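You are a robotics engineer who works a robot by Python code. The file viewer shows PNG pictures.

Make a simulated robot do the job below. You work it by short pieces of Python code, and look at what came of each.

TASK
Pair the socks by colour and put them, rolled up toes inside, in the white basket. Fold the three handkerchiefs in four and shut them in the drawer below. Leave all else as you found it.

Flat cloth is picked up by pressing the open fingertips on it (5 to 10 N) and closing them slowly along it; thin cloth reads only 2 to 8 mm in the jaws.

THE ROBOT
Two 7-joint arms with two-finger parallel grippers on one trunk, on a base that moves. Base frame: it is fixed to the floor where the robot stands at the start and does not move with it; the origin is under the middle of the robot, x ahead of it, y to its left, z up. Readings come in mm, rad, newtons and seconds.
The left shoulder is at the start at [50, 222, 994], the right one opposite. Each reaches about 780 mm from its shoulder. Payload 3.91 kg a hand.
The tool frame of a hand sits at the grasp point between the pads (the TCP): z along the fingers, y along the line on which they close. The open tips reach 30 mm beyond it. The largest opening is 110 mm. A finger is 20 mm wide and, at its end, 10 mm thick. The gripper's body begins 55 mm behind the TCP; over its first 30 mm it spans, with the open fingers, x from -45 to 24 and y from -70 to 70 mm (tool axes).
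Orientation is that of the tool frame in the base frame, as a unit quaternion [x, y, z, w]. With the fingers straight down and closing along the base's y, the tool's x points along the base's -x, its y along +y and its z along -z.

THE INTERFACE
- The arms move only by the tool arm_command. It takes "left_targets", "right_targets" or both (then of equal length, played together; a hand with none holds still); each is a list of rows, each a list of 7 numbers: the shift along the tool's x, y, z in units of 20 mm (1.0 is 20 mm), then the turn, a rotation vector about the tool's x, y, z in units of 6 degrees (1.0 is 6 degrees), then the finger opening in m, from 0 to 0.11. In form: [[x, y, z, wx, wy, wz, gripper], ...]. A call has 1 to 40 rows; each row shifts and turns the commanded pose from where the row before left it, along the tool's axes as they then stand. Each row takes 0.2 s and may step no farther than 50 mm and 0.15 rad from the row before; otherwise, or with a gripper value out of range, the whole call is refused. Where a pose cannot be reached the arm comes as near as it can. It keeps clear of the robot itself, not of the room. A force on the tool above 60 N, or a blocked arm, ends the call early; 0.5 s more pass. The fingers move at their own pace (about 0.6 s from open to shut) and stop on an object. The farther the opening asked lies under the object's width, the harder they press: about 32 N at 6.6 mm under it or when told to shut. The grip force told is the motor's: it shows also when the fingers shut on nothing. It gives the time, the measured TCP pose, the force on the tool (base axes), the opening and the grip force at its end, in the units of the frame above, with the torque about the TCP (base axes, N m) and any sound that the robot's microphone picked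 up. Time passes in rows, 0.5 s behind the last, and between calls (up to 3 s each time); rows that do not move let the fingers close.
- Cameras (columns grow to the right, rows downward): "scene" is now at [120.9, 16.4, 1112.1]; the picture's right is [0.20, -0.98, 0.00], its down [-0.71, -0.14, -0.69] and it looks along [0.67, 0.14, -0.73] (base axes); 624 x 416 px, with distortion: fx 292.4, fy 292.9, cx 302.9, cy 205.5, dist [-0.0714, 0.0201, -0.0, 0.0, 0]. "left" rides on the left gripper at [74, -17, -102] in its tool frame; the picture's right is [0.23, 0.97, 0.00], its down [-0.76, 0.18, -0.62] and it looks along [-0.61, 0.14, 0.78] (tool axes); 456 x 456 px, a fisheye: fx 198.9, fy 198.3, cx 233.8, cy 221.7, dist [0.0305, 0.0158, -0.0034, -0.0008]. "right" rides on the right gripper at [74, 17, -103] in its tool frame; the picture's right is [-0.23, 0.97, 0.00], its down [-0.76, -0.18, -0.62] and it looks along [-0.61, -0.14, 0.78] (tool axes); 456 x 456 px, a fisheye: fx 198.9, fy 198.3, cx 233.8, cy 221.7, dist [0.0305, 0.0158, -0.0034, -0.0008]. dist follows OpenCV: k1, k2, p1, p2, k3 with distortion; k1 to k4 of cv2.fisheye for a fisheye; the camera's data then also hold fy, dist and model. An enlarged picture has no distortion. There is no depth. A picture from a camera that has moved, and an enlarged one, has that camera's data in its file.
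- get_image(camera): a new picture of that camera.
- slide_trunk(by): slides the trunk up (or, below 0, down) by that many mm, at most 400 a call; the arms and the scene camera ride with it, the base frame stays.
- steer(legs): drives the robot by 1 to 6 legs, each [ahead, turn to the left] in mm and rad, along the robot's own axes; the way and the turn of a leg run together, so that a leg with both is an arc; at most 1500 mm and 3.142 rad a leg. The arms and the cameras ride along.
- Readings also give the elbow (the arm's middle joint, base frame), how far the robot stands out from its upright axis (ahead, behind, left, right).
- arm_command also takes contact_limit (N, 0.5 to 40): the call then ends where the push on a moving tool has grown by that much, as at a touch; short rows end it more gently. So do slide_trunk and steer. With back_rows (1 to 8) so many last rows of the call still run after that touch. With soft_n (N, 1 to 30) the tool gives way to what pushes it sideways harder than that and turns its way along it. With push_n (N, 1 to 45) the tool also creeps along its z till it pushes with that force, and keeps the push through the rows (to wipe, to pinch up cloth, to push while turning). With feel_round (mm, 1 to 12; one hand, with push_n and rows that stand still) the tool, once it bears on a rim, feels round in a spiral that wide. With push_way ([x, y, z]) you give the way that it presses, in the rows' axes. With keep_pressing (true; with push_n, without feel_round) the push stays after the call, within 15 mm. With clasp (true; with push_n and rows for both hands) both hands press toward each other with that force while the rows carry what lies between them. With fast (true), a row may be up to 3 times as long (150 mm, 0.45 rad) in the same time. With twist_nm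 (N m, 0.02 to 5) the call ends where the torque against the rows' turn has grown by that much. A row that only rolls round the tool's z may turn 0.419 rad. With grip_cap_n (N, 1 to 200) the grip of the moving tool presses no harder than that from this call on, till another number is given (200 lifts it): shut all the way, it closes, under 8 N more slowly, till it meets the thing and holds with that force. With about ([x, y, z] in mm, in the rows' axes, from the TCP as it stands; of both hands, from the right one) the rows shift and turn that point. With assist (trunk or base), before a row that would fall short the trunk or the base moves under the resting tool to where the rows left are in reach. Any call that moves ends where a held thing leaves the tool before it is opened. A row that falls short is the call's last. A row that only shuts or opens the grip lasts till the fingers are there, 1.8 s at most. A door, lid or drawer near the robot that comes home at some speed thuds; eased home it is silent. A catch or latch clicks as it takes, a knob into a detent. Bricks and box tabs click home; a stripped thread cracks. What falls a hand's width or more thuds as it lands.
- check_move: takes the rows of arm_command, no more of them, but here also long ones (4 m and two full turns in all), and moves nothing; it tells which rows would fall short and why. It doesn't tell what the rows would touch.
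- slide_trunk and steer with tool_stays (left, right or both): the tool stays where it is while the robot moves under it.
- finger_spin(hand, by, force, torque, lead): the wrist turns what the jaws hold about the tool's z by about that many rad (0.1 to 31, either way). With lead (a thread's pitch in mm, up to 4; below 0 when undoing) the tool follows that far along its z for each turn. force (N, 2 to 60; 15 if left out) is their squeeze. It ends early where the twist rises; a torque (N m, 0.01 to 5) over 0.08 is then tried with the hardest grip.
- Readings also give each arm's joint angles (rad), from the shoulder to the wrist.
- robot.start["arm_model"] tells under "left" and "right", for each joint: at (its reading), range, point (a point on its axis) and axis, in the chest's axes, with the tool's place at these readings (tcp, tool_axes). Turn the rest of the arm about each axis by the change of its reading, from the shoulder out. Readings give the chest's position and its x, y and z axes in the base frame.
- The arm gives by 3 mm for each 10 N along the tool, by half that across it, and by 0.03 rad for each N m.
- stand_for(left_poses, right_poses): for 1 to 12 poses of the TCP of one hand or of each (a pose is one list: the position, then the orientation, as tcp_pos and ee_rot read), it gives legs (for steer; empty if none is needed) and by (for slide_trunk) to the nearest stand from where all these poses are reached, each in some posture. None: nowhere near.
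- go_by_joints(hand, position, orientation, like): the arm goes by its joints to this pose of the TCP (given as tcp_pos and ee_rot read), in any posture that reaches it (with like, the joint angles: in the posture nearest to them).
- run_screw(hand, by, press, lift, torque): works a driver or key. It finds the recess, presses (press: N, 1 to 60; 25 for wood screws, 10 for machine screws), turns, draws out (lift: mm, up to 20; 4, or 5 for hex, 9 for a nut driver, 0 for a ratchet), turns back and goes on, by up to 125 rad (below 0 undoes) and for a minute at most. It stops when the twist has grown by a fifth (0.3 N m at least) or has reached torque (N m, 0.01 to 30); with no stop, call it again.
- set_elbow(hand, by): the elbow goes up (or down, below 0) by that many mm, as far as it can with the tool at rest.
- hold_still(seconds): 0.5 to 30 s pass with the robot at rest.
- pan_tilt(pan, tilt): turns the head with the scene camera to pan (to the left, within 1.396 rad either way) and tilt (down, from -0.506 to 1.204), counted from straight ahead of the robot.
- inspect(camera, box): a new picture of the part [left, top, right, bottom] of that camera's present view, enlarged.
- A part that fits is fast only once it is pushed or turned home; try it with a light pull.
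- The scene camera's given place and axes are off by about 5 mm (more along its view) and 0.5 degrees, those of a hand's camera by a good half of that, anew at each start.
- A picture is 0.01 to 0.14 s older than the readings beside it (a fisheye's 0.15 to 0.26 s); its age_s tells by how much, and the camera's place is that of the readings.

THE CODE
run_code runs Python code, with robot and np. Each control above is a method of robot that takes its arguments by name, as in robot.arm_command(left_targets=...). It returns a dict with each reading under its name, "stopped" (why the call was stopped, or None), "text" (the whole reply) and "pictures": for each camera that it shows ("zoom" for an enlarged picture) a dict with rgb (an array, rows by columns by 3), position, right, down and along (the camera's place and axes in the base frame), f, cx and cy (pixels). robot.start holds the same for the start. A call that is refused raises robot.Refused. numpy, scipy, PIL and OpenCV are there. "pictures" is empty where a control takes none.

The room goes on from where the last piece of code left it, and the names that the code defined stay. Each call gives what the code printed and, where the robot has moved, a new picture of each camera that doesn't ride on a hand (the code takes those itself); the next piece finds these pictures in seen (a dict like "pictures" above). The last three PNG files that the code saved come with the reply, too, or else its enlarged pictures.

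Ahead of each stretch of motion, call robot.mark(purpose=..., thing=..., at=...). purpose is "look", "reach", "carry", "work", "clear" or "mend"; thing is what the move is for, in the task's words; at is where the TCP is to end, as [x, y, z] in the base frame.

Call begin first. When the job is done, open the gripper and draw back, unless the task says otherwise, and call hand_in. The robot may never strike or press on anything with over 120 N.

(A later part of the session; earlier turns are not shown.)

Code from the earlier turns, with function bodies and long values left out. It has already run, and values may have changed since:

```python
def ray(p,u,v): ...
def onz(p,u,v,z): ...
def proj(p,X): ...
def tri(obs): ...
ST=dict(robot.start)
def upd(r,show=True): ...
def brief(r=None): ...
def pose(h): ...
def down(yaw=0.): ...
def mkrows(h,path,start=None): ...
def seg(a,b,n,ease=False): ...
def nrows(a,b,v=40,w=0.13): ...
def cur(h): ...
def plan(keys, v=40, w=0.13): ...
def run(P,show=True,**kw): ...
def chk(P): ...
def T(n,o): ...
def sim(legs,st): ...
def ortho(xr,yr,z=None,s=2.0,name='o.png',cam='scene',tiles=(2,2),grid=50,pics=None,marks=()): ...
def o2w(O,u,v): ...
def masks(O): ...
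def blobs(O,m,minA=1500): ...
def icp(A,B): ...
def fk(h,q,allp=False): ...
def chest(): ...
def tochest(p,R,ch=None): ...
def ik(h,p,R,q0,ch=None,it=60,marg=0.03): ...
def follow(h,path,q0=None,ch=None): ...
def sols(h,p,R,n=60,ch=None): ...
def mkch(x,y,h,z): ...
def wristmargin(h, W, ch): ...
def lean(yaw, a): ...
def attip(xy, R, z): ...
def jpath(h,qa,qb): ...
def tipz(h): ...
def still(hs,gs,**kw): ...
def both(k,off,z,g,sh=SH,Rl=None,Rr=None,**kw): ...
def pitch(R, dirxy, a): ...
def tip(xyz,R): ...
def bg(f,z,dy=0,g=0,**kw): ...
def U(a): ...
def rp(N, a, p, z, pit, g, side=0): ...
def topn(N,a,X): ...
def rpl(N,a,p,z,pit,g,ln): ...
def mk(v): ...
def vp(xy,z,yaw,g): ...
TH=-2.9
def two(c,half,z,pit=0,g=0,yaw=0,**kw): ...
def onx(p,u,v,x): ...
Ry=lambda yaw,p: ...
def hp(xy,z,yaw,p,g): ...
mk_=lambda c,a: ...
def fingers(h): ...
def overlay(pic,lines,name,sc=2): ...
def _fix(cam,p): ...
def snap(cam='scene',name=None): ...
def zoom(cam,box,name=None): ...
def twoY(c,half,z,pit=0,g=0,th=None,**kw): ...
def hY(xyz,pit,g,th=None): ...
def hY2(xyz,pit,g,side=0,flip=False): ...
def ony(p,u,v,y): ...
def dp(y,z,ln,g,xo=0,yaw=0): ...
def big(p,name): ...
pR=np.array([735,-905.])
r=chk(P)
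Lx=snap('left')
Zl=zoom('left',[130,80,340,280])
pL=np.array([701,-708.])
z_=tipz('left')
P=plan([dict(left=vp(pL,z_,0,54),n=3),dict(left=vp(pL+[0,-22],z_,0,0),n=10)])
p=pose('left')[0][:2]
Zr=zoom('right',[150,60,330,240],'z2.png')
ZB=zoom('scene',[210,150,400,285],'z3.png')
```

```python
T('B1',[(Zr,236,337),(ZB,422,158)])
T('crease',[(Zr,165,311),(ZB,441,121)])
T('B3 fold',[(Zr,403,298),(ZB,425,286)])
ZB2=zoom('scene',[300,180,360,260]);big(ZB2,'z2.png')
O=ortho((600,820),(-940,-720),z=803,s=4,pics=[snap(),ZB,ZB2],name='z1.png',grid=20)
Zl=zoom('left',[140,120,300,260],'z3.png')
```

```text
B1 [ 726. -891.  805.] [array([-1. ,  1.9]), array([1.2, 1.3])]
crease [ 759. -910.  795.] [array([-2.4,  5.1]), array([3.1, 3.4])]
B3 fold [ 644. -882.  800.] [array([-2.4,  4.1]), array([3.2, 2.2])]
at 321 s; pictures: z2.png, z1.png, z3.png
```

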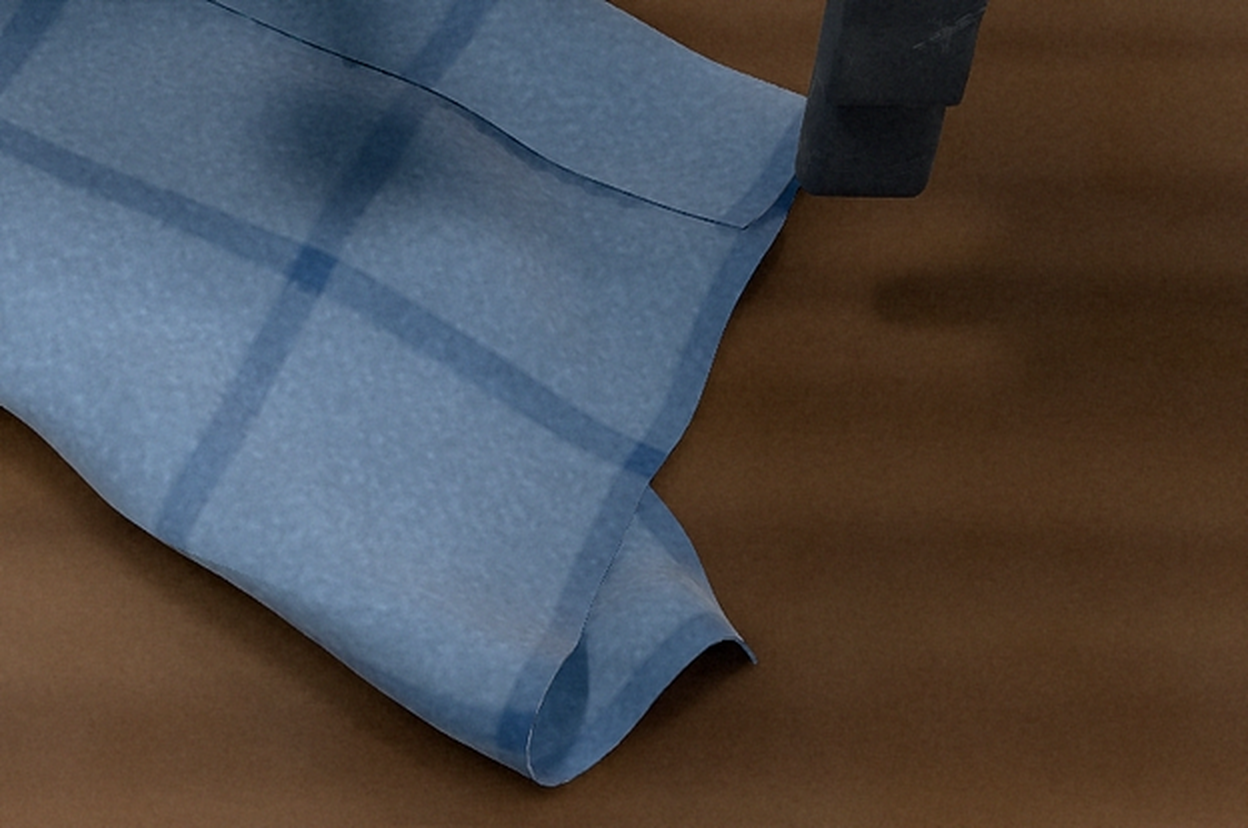

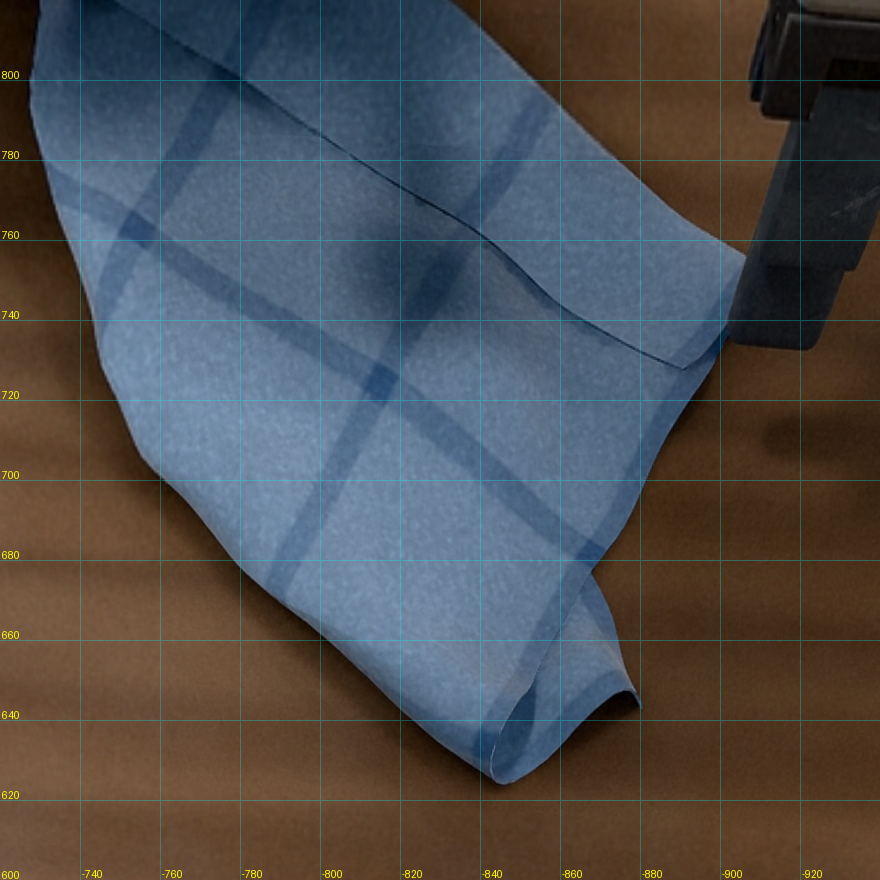

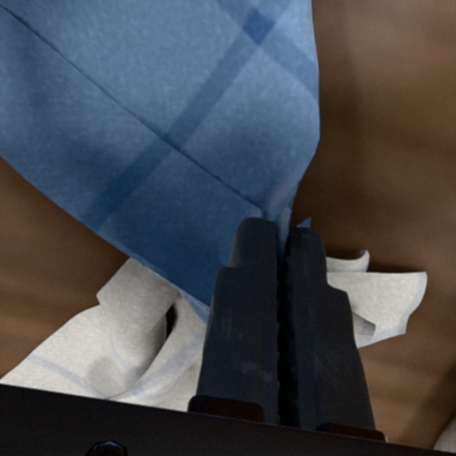

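```python
import time,inspect as _i
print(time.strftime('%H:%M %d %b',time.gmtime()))
brief()
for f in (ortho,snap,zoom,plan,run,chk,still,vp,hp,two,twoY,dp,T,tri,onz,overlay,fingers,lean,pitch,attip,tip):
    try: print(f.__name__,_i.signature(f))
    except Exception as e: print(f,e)
p=snap('scene','s1')
pl=snap('left','l1'); pr=snap('right','r1')
```

```text
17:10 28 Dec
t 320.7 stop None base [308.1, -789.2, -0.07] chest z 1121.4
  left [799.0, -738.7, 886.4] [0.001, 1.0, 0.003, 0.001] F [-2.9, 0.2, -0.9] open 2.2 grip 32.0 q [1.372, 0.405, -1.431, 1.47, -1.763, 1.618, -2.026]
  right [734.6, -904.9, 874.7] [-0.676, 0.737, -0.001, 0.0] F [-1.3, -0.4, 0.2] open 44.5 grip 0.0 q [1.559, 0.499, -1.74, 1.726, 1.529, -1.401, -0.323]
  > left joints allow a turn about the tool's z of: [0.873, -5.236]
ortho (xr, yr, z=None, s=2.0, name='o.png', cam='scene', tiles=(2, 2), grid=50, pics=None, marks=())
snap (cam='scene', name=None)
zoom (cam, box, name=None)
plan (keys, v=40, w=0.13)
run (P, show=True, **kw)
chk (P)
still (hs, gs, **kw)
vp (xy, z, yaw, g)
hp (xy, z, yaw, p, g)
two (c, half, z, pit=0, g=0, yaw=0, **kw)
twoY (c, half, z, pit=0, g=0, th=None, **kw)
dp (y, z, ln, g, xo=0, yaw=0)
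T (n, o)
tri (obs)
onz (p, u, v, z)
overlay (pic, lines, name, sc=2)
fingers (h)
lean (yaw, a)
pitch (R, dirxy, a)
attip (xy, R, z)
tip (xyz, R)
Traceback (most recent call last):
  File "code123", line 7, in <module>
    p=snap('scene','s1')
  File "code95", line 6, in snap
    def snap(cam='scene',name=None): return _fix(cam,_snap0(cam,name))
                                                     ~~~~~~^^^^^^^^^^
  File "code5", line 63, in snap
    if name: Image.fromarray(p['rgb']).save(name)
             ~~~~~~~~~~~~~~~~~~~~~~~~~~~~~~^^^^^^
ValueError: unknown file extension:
at 321 s; pictures: none, as the robot has not moved
```

```python
p=snap('scene','s1.png')
pl=snap('left','l1.png'); pr=snap('right','r1.png')
```

```text
at 321 s; pictures: s1.png, l1.png, r1.png
```

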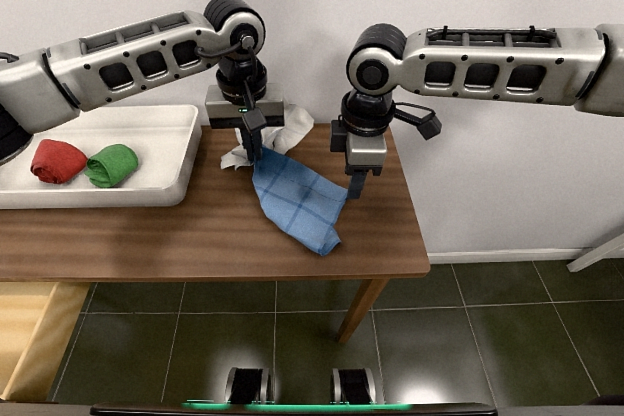

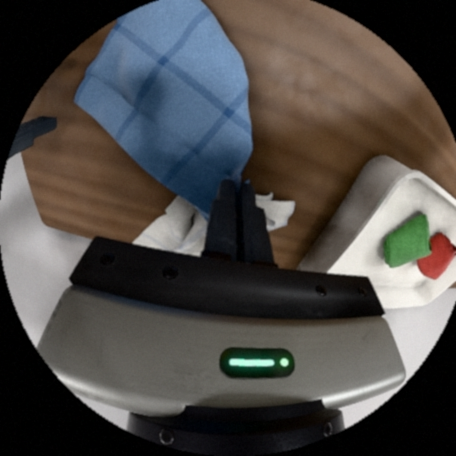

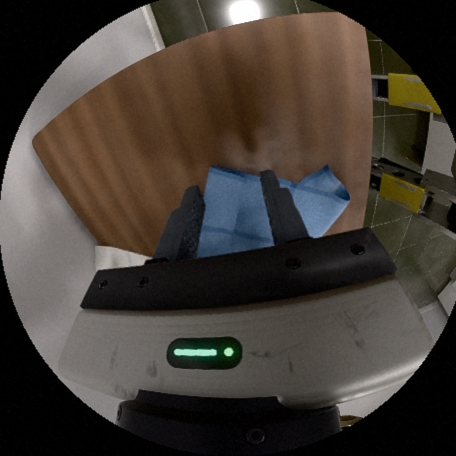

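```python
z1=zoom('scene',[225,130,375,270],'z1.png')
z2=zoom('right',[180,130,370,270],'z2.png')
z3=zoom('left',[60,0,290,230],'z3.png')
```

```text
at 321 s; pictures: z1.png, z2.png, z3.png
```

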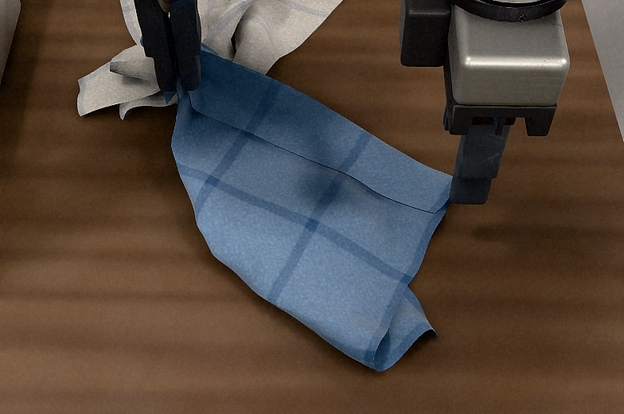

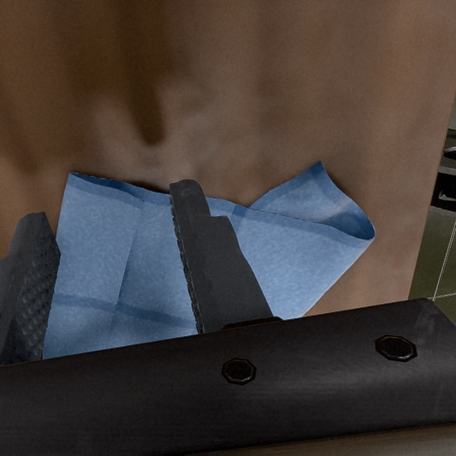

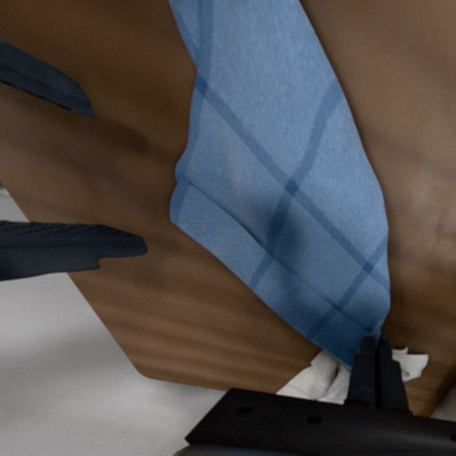

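```python
z1=zoom('scene',[225,125,320,189],'z1.png')
z2=zoom('left',[180,140,280,240],'z2.png')
z3=zoom('right',[195,150,275,230],'z3.png')
```

```text
at 321 s; pictures: z1.png, z2.png, z3.png
```

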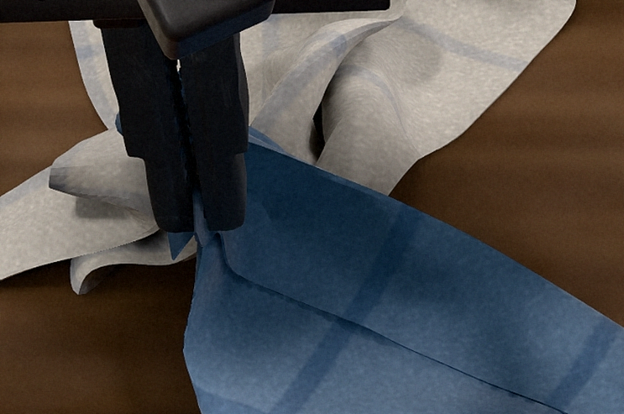

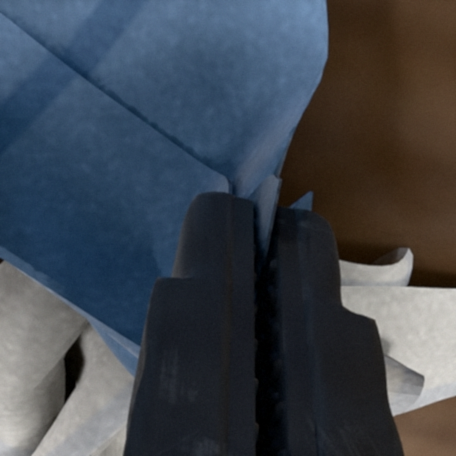

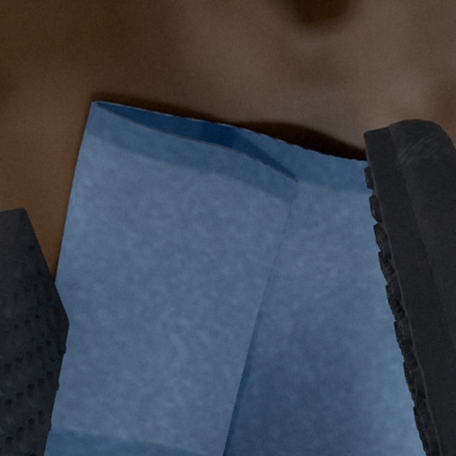

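```python
o=ortho((600,860),(-960,-700),z=803,s=3,name='o.png',grid=20)
zr=zoom('right',[190,140,360,260],'z2.png')
for nm,uv in dict(crease=(92,101),B1=(298,179)).items():
    print(nm,[np.round(onz(z3,*uv,zz),1) for zz in (802,806)])
print('edge',np.round(onz(z3,365,160,803),1),'hem',np.round(onz(z3,228,450,805),1),'crease line',np.round(onz(z3,58,280,803),1))
print('under', T('u',[(z1,268,137),(z2,112,352)]))
print('hem at left', T('h',[(z1,232,272),(z2,226,178)]))
```

```text
crease [array([ 755. , -914.3,  802. ]), array([ 754. , -915.7,  806. ])]
B1 [array([ 725.5, -889.5,  802. ]), array([ 725.2, -891.5,  806. ])]
edge [ 713.3 -889.9  803. ] hem [ 756.  -835.3  805. ] crease line [ 774.3 -883.9  803. ]
u [ 835. -758.  848.] [array([ 0.5, -0.3]), array([ 0.7, -0.3])]
under None
h [ 801. -743.  827.] [array([-6.9,  0.6]), array([-9.7, -1.5])]
hem at left None
at 321 s; pictures: o.png, z2.png
```

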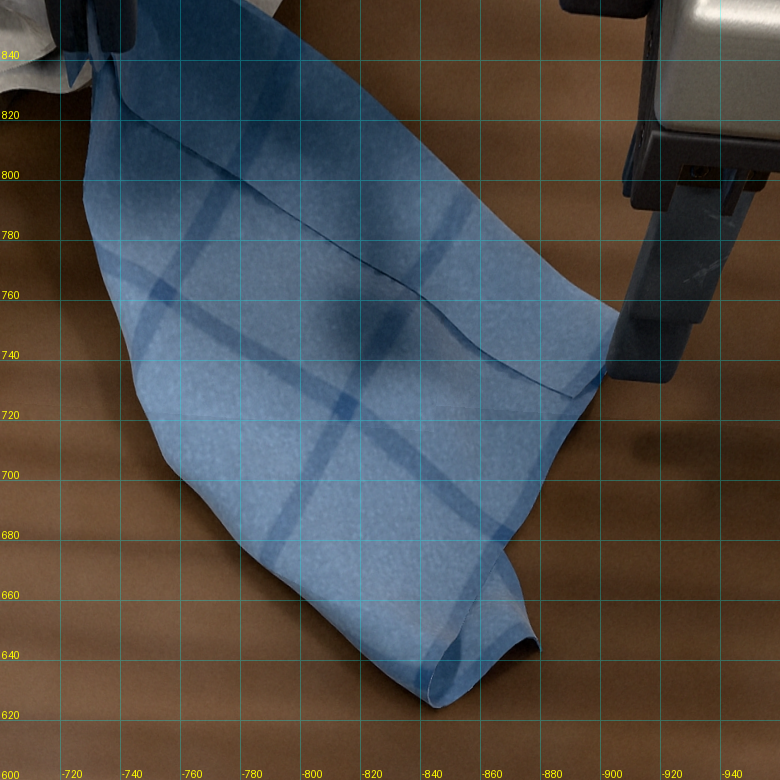

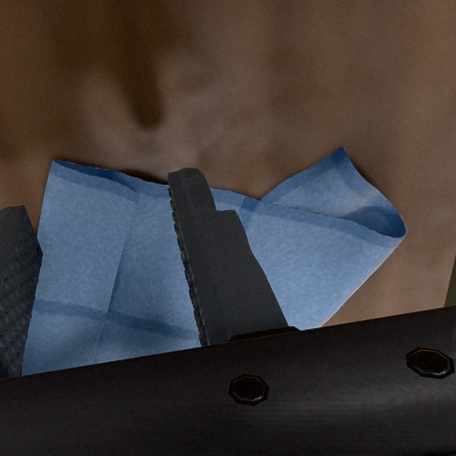

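```python
cr=np.array([755.5,-912.0]); d=U(148)[:2]; n=U(58)[:2]
c=cr+39*d+8.5*n
print(c)
R=pitch(down(58),-d,1.0)
robot.mark(purpose='reach',thing='blue handkerchief',at=[c[0],c[1],832])
P=plan([dict(right=(tip([c[0],c[1],815],R),R,0.054 if pose('right')[2]<1 else 54)),dict(right=(tip([c[0],c[1],803.5],R),R,0.054 if pose('right')[2]<1 else 54),n=2)]) if False else None
print(pose('right')); print(vp(c,815,58,54)); print(tip([c[0],c[1],815],R))
```

```text
[ 726.930438   -884.12473988]
(array([ 734.6, -904.9,  874.7]), Rotation.from_matrix(array([[-0.08618142, -0.99627854,  0.0013518 ],
                            [-0.99627854,  0.08617942, -0.00147378],
                            [ 0.0013518 , -0.00147378, -0.999998  ]])))
(array([ 726.930438  , -884.12473988,  845.        ]), Rotation.from_matrix(array([[-0.52991926, -0.8480481 ,  0.        ],
                            [-0.8480481 ,  0.52991926,  0.        ],
                            [-0.        ,  0.        , -1.        ]])), 54)
[ 726.48642359 -883.84728889  844.99543085]
at 321 s; pictures: none, as the robot has not moved
```

```python
P=plan([dict(right=(tip([c[0],c[1],816],R),R,54)),dict(right=(tip([c[0],c[1],803.5],R),R,54),n=2)])
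print(chk(P)[:200] if isinstance(chk(P),str) else chk(P))
r=run(P)
zr=zoom('right',[170,130,370,290],'z2.png')
z1=zoom('scene',[280,150,400,260],'z1.png')
```

```text
CHECK 6 every row is in reach
CHECK 6 every row is in reach
{'stopped': None, 'text': 'every row is in reach', 'every row is in reach': '', 'pictures': {}}
t 322.5 stop None base [308.1, -789.1, -0.07] chest z 1121.4
  left [798.7, -738.5, 886.5] [0.0, 1.0, 0.003, 0.002] F [-2.8, 0.3, -0.9] open 2.2 grip 31.7 q [1.37, 0.407, -1.431, 1.473, -1.765, 1.616, -2.025]
  right [726.4, -884.0, 833.8] [-0.485, 0.875, -0.006, 0.001] F [0.5, 0.7, -0.5] open 54.5 grip 0.0 q [1.464, 0.435, -1.759, 1.703, 1.429, -1.36, 0.213]
  > right joints allow a turn about the tool's z of: [2.793, -3.142]
at 323 s; pictures: scene, z2.png, z1.png
```

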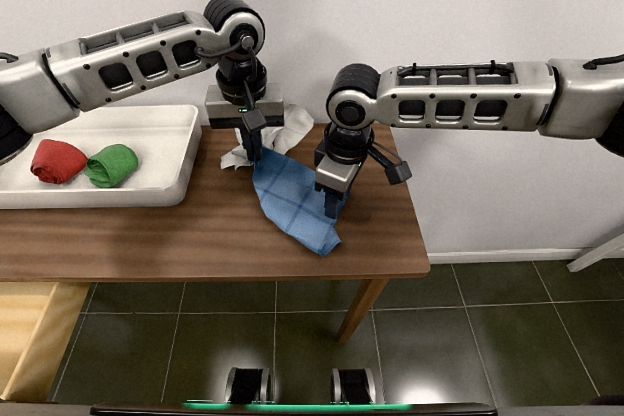

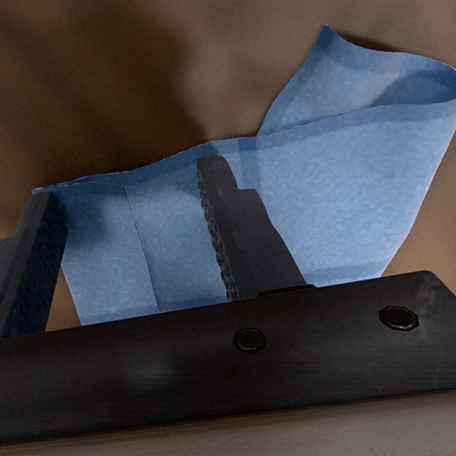

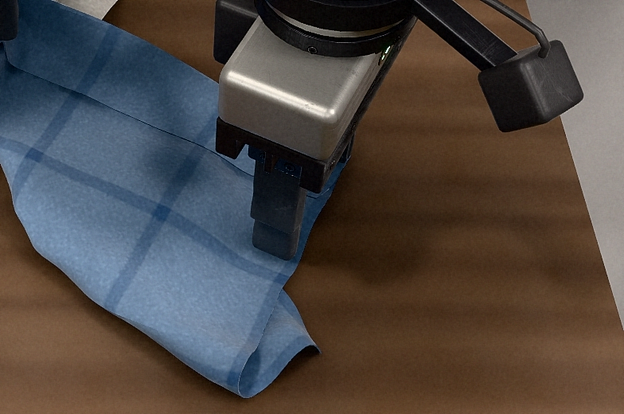

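```python
robot.mark(purpose='work',thing='blue handkerchief',at=[c[0],c[1],831])
r=still(['right'],[54,54,54,48,42,36,30,24,18,12,6,0],push_n=8)
zr=zoom('right',[170,130,370,290],'z2.png')
z1=zoom('scene',[240,135,400,265],'z1.png')
```

```text
t 327.0 stop None base [308.1, -789.1, -0.07] chest z 1121.4
  left [798.4, -738.3, 886.7] [0.0, 1.0, 0.003, 0.002] F [-2.9, 0.2, -0.8] open 2.2 grip 31.5 q [1.37, 0.407, -1.431, 1.473, -1.765, 1.616, -2.025]
  right [727.2, -883.1, 831.4] [-0.488, 0.873, -0.008, 0.006] F [1.3, -0.1, 7.2] open 2.7 grip 31.9 q [1.457, 0.433, -1.759, 1.702, 1.415, -1.353, 0.209]
  > right joints allow a turn about the tool's z of: [2.793, -3.142]
tipz [np.float64(801.4)]
at 327 s; pictures: scene, z2.png, z1.png
```

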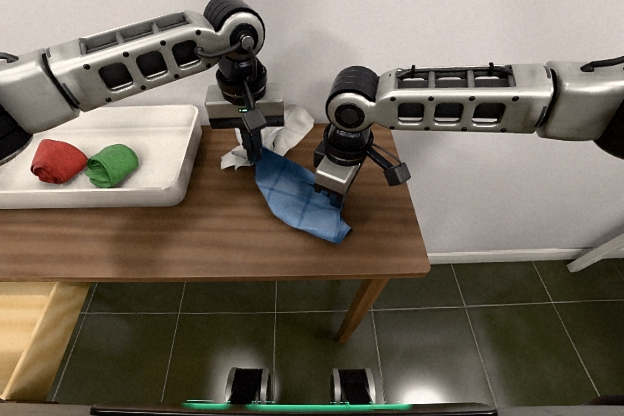

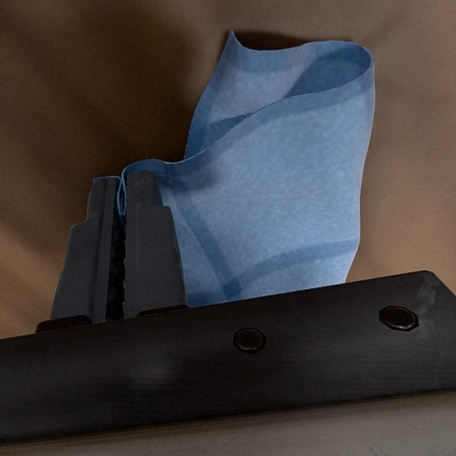

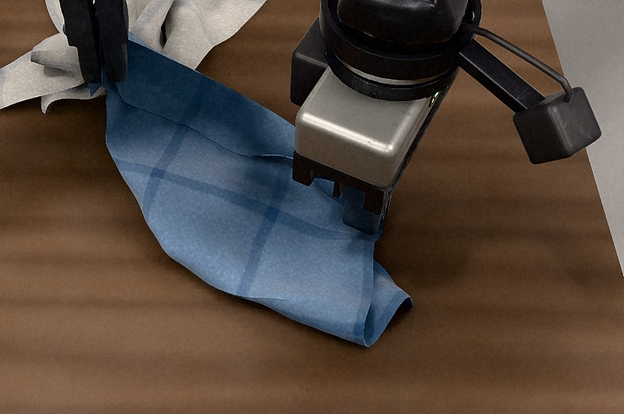

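```python
def mix(c,half,z,pit=0,gl=0,gr=0,dz=0,dx=0,th=None,n=None,yl=0):
    th=TH if th is None else th
    e1=U(th); e2=U(th+90)
    c3=np.array([c[0],c[1],z],float)
    RL=pitch(down(th+yl),e1[:2],pit); RR=pitch(down(th+90),e1[:2],pit)
    k=dict(left=(tip(c3+half*e2,RL),RL,gl),right=(tip(c3-half*e2+dx*e1+[0,0,dz],RR),RR,gr))
    if n: k['n']=n
    return k
print(TH, two([650,-810],80,1100)['left'][0], mix([650,-810],80,1100)['left'][0])
K=[mix([750,-812],86,900,th=-20,dz=-35,yl=15),mix([690,-822],89,985,th=-9,dz=-30,yl=8),mix([630,-828],90,1040,dz=-30,pit=-5)]
P=plan(K)
chk(P)
```

```text
Traceback (most recent call last):
  File "code131", line 9, in <module>
    print(TH, two([650,-810],80,1100)['left'][0], mix([650,-810],80,1100)['left'][0])
                                                  ~~~^^^^^^^^^^^^^^^^^^^^
  File "code131", line 6, in mix
    k=dict(left=(tip(c3+half*e2,RL),RL,gl),right=(tip(c3-half*e2+dx*e1+[0,0,dz],RR),RR,gr))
                     ~~^~~~~~~~
ValueError: operands could not be broadcast together with shapes (3,) (2,)
at 327 s; pictures: none, as the robot has not moved
```

```python
def U3(a): return np.array([np.cos(np.radians(a)),np.sin(np.radians(a)),0.])
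def mix(c,half,z,pit=0,gl=0,gr=0,dz=0,dx=0,th=None,n=None,yl=0):
    th=TH if th is None else th
    e1=U3(th); e2=U3(th+90)
    c3=np.array([c[0],c[1],z],float)
    RL=pitch(down(th+yl),e1[:2],pit); RR=pitch(down(th+90),e1[:2],pit)
    k=dict(left=(tip(c3+half*e2,RL),RL,gl),right=(tip(c3-half*e2+dx*e1+np.array([0,0,dz]),RR),RR,gr))
    if n: k['n']=n
    return k
print(TH, two([650,-810],80,1100)['left'][0], mix([650,-810],80,1100)['left'][0])
K=[mix([750,-812],84,905,th=-20,dz=-40,yl=15),mix([690,-822],88,985,th=-9,dz=-30,yl=8),mix([630,-828],90,1040,dz=-30,pit=-5)]
P=plan(K)
chk(P)
```

```text
-2.9 [ 654.04743521 -730.10245143 1130.        ] [ 654.04743521 -730.10245143 1130.        ]
CHECK 8 every row is in reach
at 327 s; pictures: scene
```

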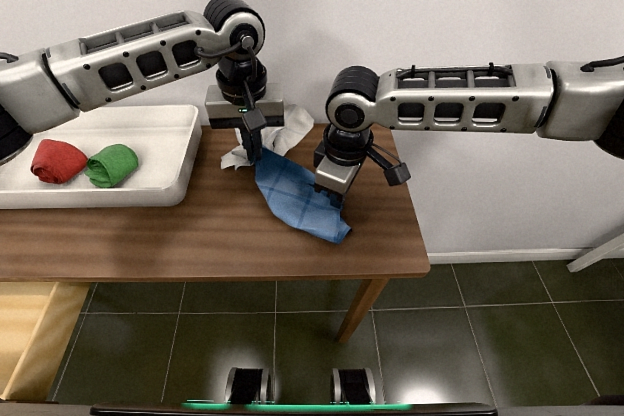

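```python
robot.mark(purpose='work',thing='blue handkerchief',at=[630,-828,1070])
r=run(P)
pl=snap('left','l1.png'); pr=snap('right','r1.png')
```

```text
t 329.1 stop None base [308.1, -789.2, -0.07] chest z 1120.8
  left [638.5, -738.3, 1070.6] [0.025, 0.999, 0.0, -0.046] F [-1.4, -0.9, 0.6] open 2.2 grip 31.9 q [1.868, 0.52, -1.41, 1.965, -1.115, 1.751, -1.609]
  right [627.6, -918.4, 1036.7] [-0.686, 0.726, 0.033, -0.031] F [-1.0, 1.5, -1.1] open 2.7 grip 31.8 q [1.819, 0.656, -1.466, 2.068, 1.958, -1.71, -0.129]
  > left joints allow a turn about the tool's z of: [1.396, -5.411]
  > right joints allow a turn about the tool's z of: [3.84, -2.967]
at 330 s; pictures: scene, l1.png, r1.png
```

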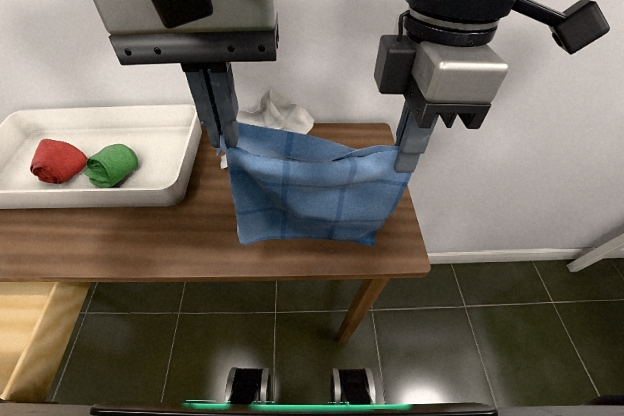

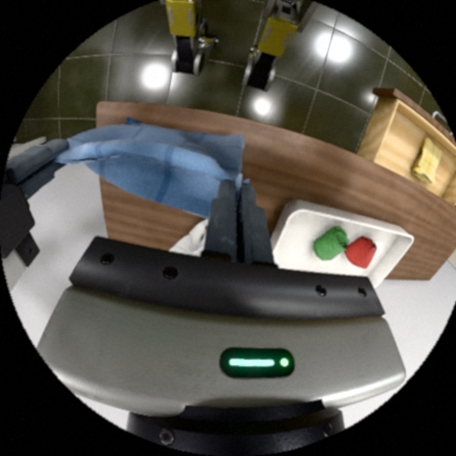

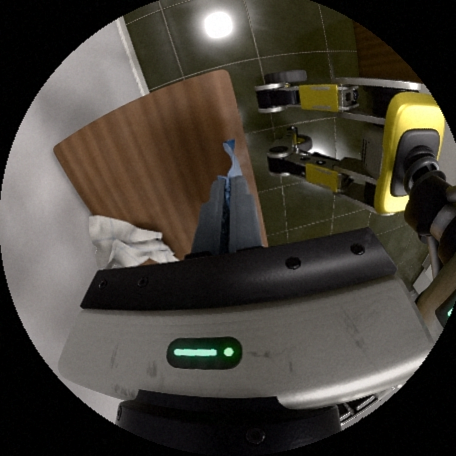

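```python
z1=zoom('scene',[195,100,435,260],'z1.png')
z2=zoom('left',[50,80,270,260],'z2.png')
z3=zoom('right',[190,120,270,220],'z3.png')
```

```text
at 331 s; pictures: z1.png, z2.png, z3.png
```

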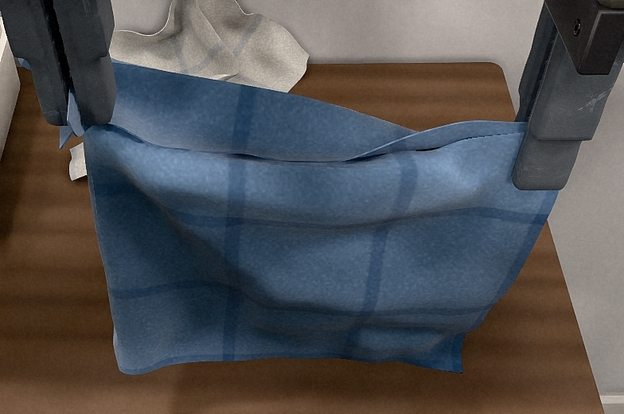

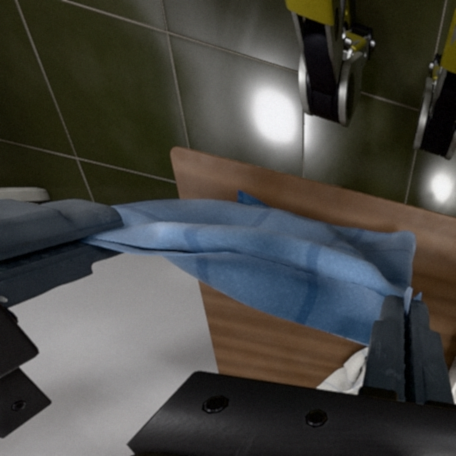

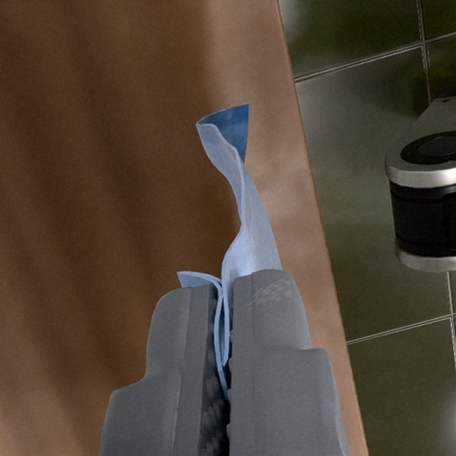

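```python
T('B4',[(z1,119,373),(z2,415,233)]); T('B3',[(z1,463,371),(z2,238,192),(z3,248,103)])
K=[mix([578,-828],90,1000,dz=-30,pit=-14),mix([560,-828],90,945,dz=-28,pit=-18),mix([565,-828],90,895,dz=-22,pit=-15),mix([620,-830],90,862,dz=-16,pit=-5,dx=-10),mix([705,-834],90,836,dz=-8,pit=8,dx=-22),mix([785,-838],90,820,dz=-3,pit=10,dx=-28)]
P=plan(K); chk(P)
```

```text
B4 [ 617. -724.  869.] [array([-3.6,  1. ]), array([-1.7,  0.1])]
B3 [ 612. -917.  856.] [array([1.5, 0.7]), array([ 0.2, -0.4]), array([-1.8,  2.6])]
CHECK 14 every row is in reach
at 331 s; pictures: scene
```

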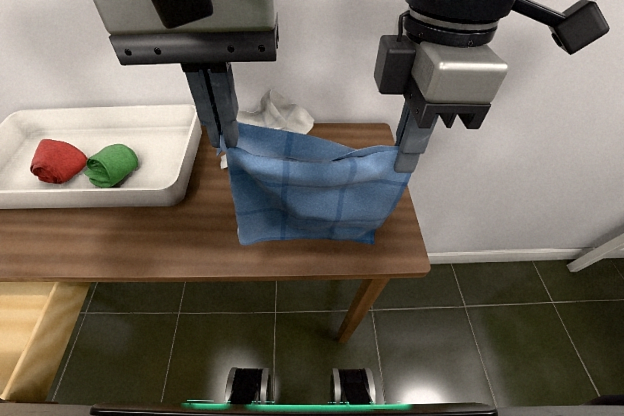

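```python
K=[mix([578,-828],90,1000,dz=-30,pit=-14),mix([560,-828],90,945,dz=-28,pit=-18),mix([565,-828],90,895,dz=-22,pit=-15),mix([620,-830],90,858,dz=-16,pit=-5,dx=-8),mix([695,-834],91,832,dz=-8,pit=3,dx=-16),mix([745,-836],92,816,dz=-3,pit=2,dx=-20),mix([762,-837],92,806,pit=0,dx=-20,n=2)]
P=plan(K); c_=chk(P)
robot.mark(purpose='work',thing='blue handkerchief',at=[762,-837,836])
r=run(P)
o=ortho((560,900),(-1010,-650),z=802,s=2.4,name='o.png',grid=50)
pl=snap('left','l1.png'); pr=snap('right','r1.png')
```

```text
CHECK 14 every row is in reach
t 334.2 stop None base [308.1, -789.1, -0.07] chest z 1121.7
  left [766.8, -745.2, 836.4] [0.025, 1.0, -0.002, 0.0] F [-1.9, 0.1, -0.6] open 2.2 grip 32.2 q [1.466, 0.421, -1.742, 1.573, -1.669, 1.354, -1.953]
  right [737.3, -927.5, 835.6] [-0.689, 0.725, -0.002, 0.0] F [0.1, 0.0, 0.3] open 2.7 grip 32.1 q [1.454, 0.552, -1.733, 1.705, 1.435, -1.365, -0.412]
  > left joints allow a turn about the tool's z of: [1.047, -4.887]
  > right joints allow a turn about the tool's z of: [3.491, -2.443]
at 334 s; pictures: scene, o.png, l1.png, r1.png
```

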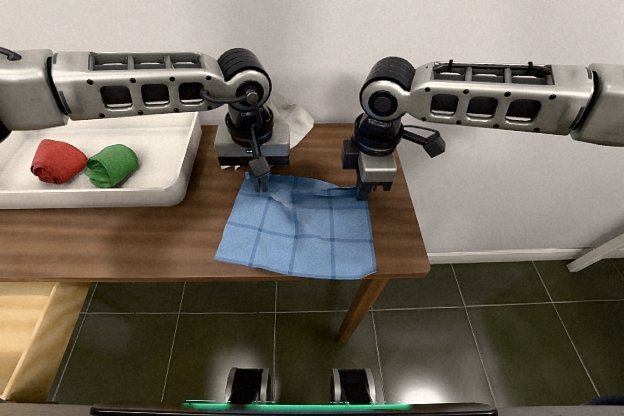

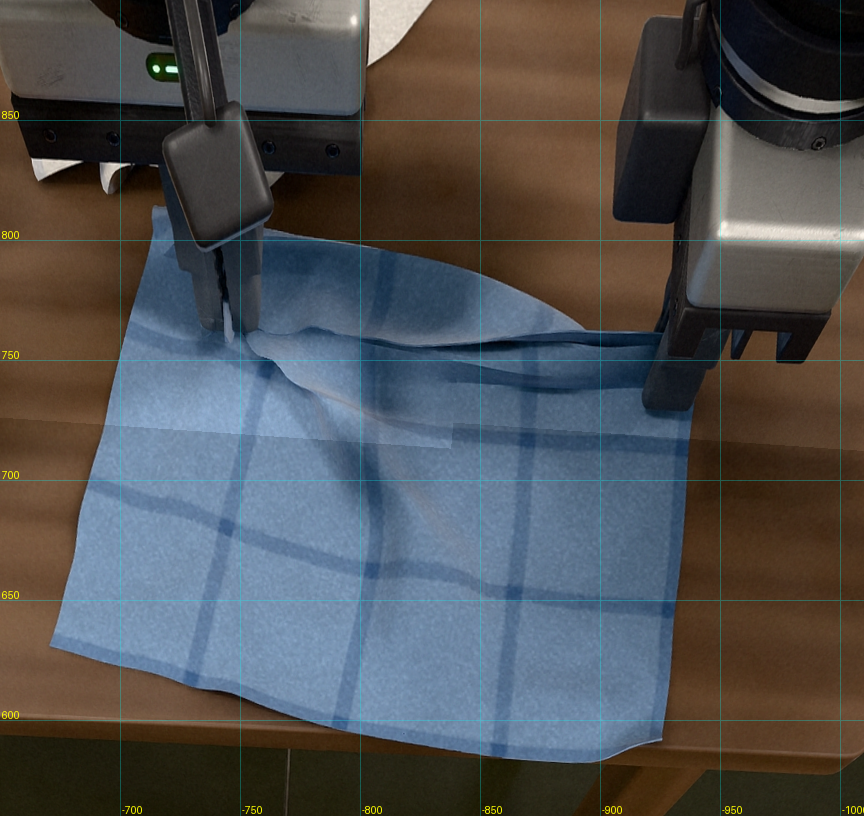

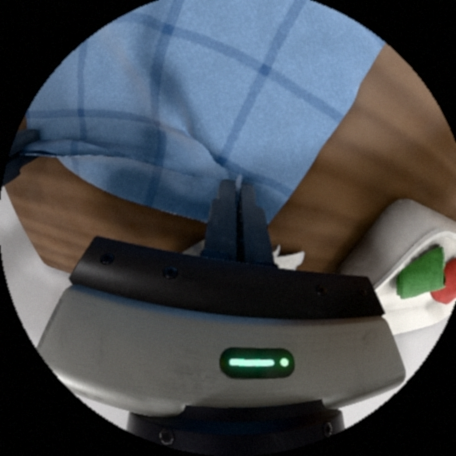

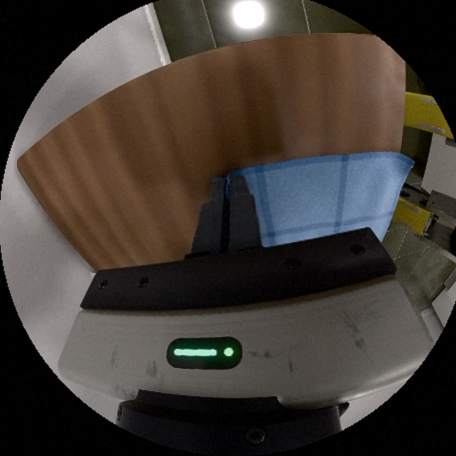

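```python
pL,RL,_=(*pose('left'),)[0],pose('left')[1],0
pR,RR=pose('right')[:2]
e1=U3(TH); e2=U3(TH+90)
tl=pL+RL.apply([0,0,30]); tr=pR+RR.apply([0,0,30])
def rel(gl,gr,z,n=1):
    a=tl+e2*(gl-2)/2; b=tr+e1*(gr-2)/2; a[2]=z; b[2]=z
    return dict(left=(tip(a,RL),RL,gl if gl>3 else 0),right=(tip(b,RR),RR,gr if gr>3 else 0),n=n)
P=plan([rel(2,2,801.5,2),rel(12,12,801.3),rel(54,54,801.0,5)])
robot.mark(purpose='work',thing='blue handkerchief',at=[766,-719,831])
r=run(P)
o=ortho((560,900),(-1010,-630),z=802,s=2.4,name='o.png',grid=50)
pl=snap('left','l1.png'); pr=snap('right','r1.png')
```

```text
t 336.1 stop None base [308.1, -789.1, -0.07] chest z 1121.7
  left [767.8, -719.5, 832.0] [0.025, 1.0, -0.002, 0.003] F [-1.8, -1.3, 2.9] open 53.8 grip 0.1 q [1.461, 0.496, -1.751, 1.614, -1.682, 1.34, -1.983]
  right [763.3, -929.5, 831.5] [-0.688, 0.725, -0.001, -0.001] F [-2.0, 0.4, 3.9] open 53.9 grip 0.0 q [1.44, 0.506, -1.719, 1.574, 1.454, -1.363, -0.499]
  > left joints allow a turn about the tool's z of: [0.873, -5.061]
  > right joints allow a turn about the tool's z of: [3.491, -2.443]
at 336 s; pictures: scene, o.png, l1.png, r1.png
```

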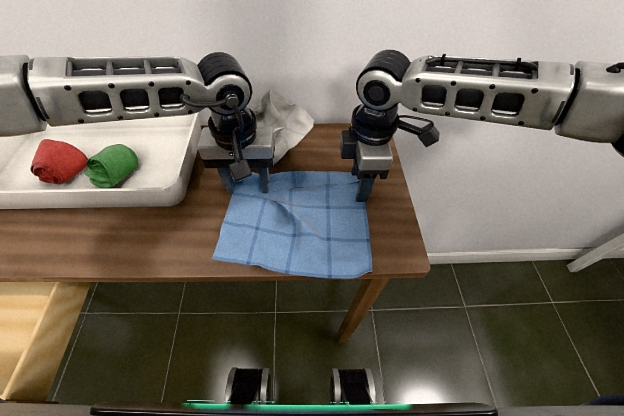

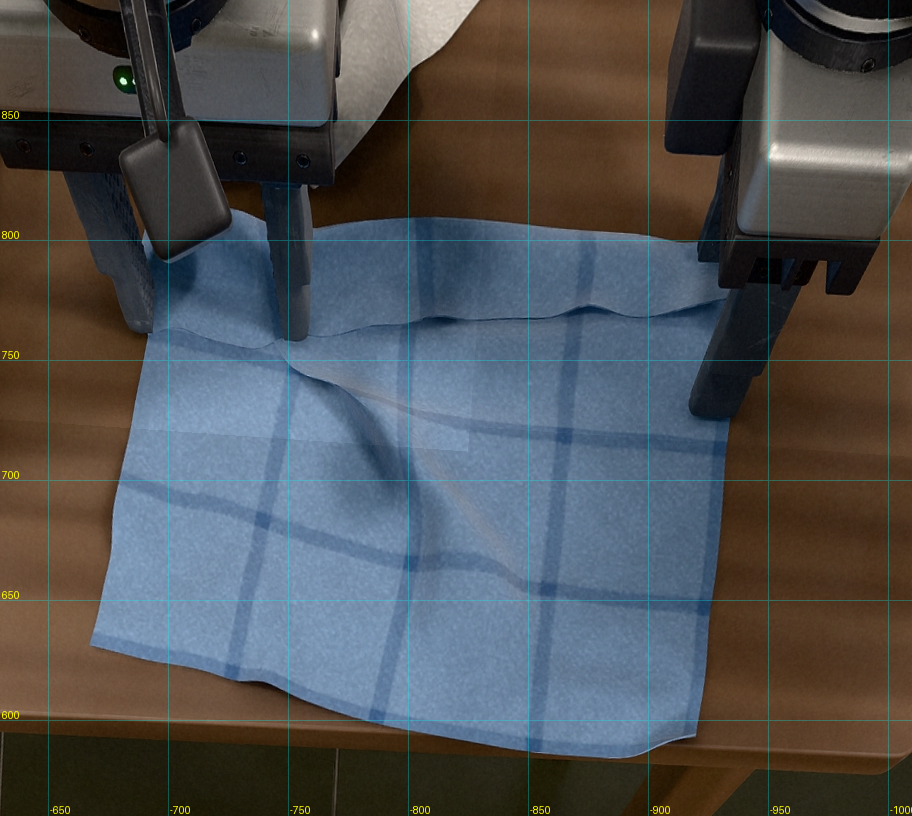

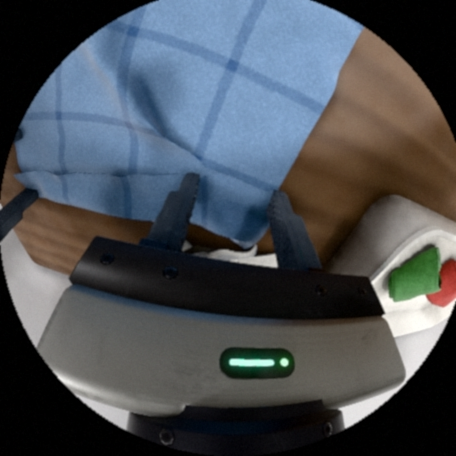

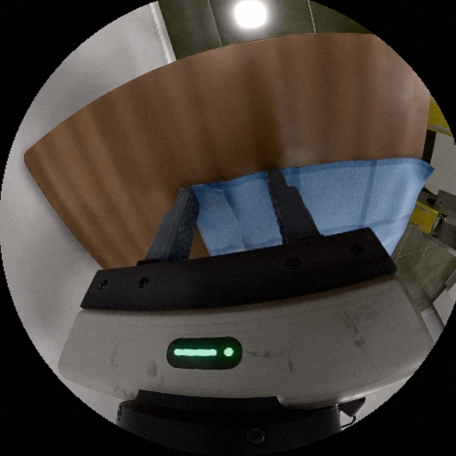

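```python
k=twoY([700,-820],110,830); print(k['left'][0],k['left'][1].as_quat().round(3),k['right'][1].as_quat().round(3), down(-90+TH).as_quat().round(3))
def tp(h):
    p,R=pose(h)[:2]; return p+R.apply([0,0,30])
tl=tp('left'); tr=tp('right')
cL=np.array([680.,-687.5]); cR=np.array([633.,-913.]); yL=-100; yR=84.5
K=[dict(left=vp(tl[:2],818,TH-4,56),right=vp(tr[:2],818,TH+90,56),n=1),
   dict(left=vp(cL+[8,-2],822,yL+8,56),right=vp(cR+[8,0],820,yR,56)),
   dict(left=vp(cL,802.8,yL,56),right=vp(cR,802.8,yR,56),n=2)]
P=plan(K); c_=chk(P)
```

```text
[ 705.56522341 -710.14087071  860.        ] [-0.689  0.725  0.     0.   ] [-0.689  0.725  0.     0.   ] [0.725 0.689 0.    0.   ]
CHECK 15 left hand would fall short: row 11, 12, 13, 14, 15 (row 11: joint 7 at its end (1 is at the shoulder); short by 6.0 mm and 0.105 rad; another posture of the arm reaches the last pose; with assist the robot looks for a place from which the rows are in reach)
at 336 s; pictures: scene
```

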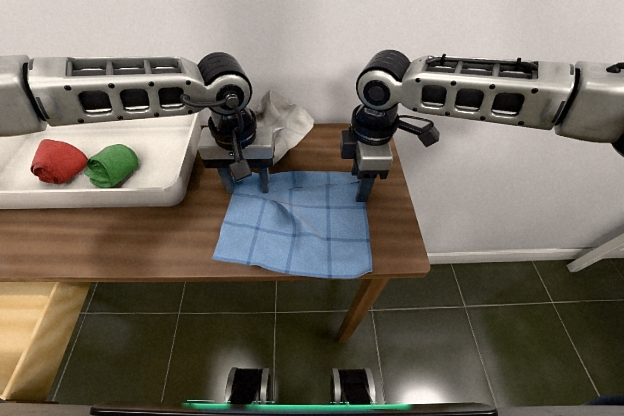

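```python
yL=80
K=[dict(left=vp(tl[:2],818,TH+4,56),right=vp(tr[:2],818,TH+90,56),n=1),
   dict(left=vp(cL+[8,-2],822,yL-6,56),right=vp(cR+[8,0],820,yR,56)),
   dict(left=vp(cL,802.8,yL,56),right=vp(cR,802.8,yR,56),n=2)]
P=plan(K,w=0.145); c_=chk(P)
if 'every row' in c_['text']:
    robot.mark(purpose='reach',thing='blue handkerchief',at=[680,-687,833])
    r=run(P)
    o=ortho((560,900),(-1010,-630),z=802,s=2.4,name='o.png',grid=50)
    pl=snap('left','l1.png'); pr=snap('right','r1.png')
```

```text
CHECK 12 every row is in reach
t 339.3 stop None base [308.1, -789.1, -0.07] chest z 1122.0
  left [680.2, -687.9, 831.6] [-0.643, 0.766, 0.002, 0.0] F [-1.3, 0.2, 1.3] open 55.7 grip 0.1 q [1.415, 0.689, -1.745, 2.019, -1.798, 1.382, -0.314]
  right [632.8, -912.7, 831.6] [-0.675, 0.738, -0.001, -0.001] F [-0.5, -0.6, 1.4] open 53.9 grip 0.1 q [1.435, 0.63, -1.792, 2.11, 1.318, -1.374, -0.033]
  > left joints allow a turn about the tool's z of: [2.618, -3.316]
  > right joints allow a turn about the tool's z of: [3.142, -2.967]
at 339 s; pictures: scene, o.png, l1.png, r1.png
```

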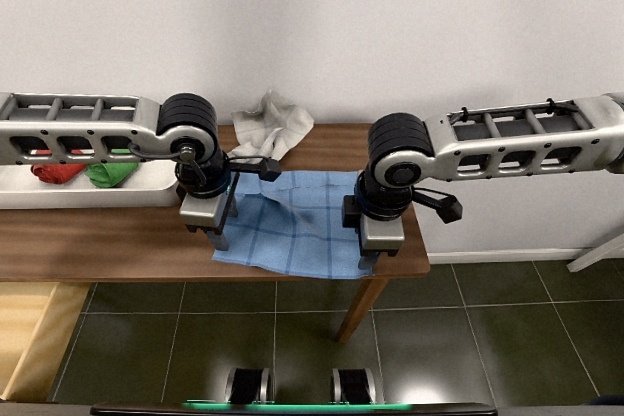

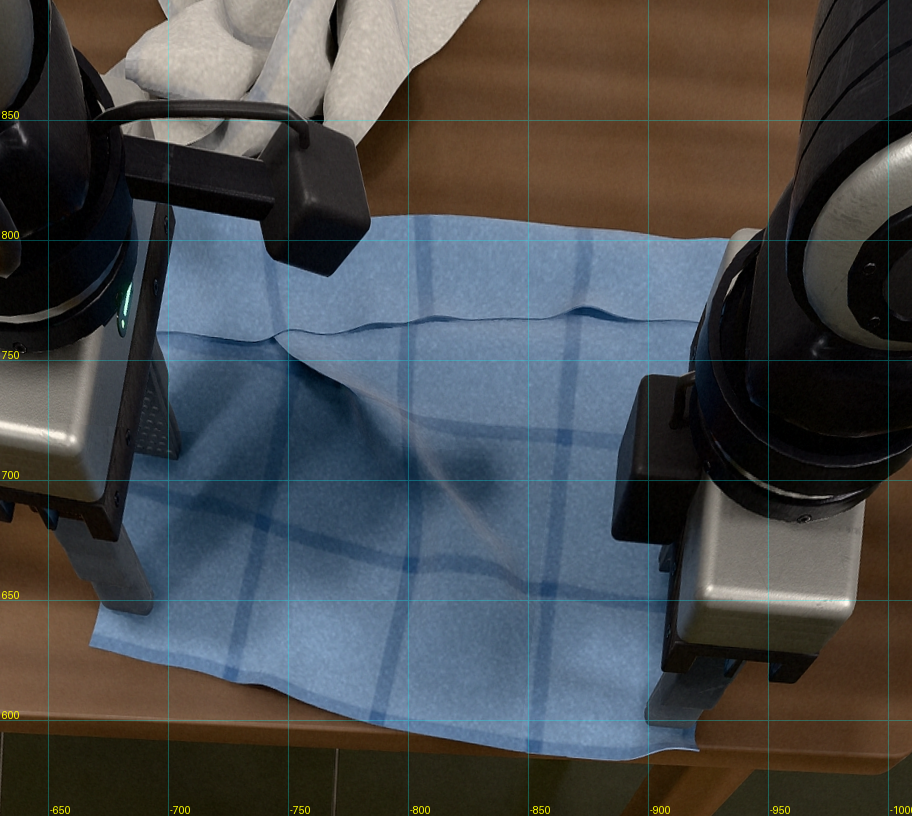

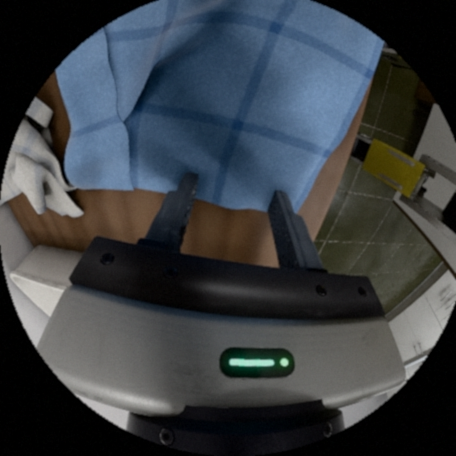

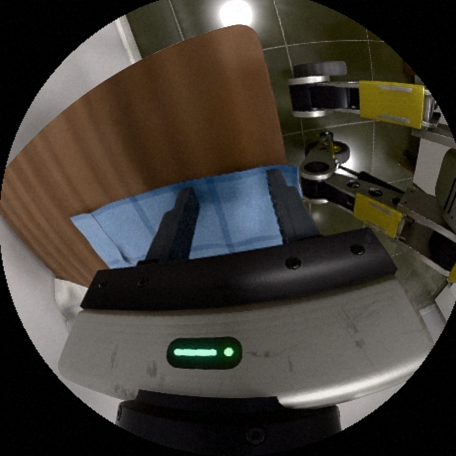

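```python
robot.mark(purpose='work',thing='blue handkerchief',at=[680,-687,831])
r=still(['left','right'],[56,56,50,44,38,32,26,20,14,8,3,0],push_n=8)
ok=all(1.2<ST[h+'_opening']<8 if h+'_opening' in ST else True for h in('left','right'))
print([k for k in ST.keys()][:40])
```

```text
t 343.9 stop None base [308.1, -789.1, -0.07] chest z 1122.0
  left [680.8, -688.2, 831.2] [-0.644, 0.765, 0.001, -0.002] F [-0.8, -1.0, 8.7] open 9.8 grip 31.8 q [1.41, 0.689, -1.742, 2.014, -1.798, 1.381, -0.318]
  right [633.1, -912.6, 831.1] [-0.674, 0.738, 0.001, 0.003] F [-0.7, 1.9, 6.5] open 2.2 grip 32.3 q [1.429, 0.634, -1.789, 2.108, 1.312, -1.368, -0.037]
  > left joints allow a turn about the tool's z of: [2.618, -3.316]
  > right joints allow a turn about the tool's z of: [3.142, -2.967]
tipz [np.float64(801.2), np.float64(801.0)]
['stopped', 'text', 'time_s', 'left_tcp_pos', 'left_ee_rot', 'left_wrist_force', 'left_ft_torque', 'left_opening', 'left_finger_force', 'left_joint angles', 'left_elbow', 'right_tcp_pos', 'right_ee_rot', 'right_wrist_force', 'right_ft_torque', 'right_opening', 'right_finger_force', 'right_joint angles', 'right_elbow', 'trunk travel left (down, up)', 'robot x, y, heading', 'stands out', 'chest position', 'chest axes', 'head pan, tilt', 'pictures', 'arm_model', "left joints allow a turn about the tool's z of", "right joints allow a turn about the tool's z of", 'left_mean force', 'right_mean force', 'cut short', 'left hand out of reach, approached as far as the arm can']
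at 344 s; pictures: scene
```

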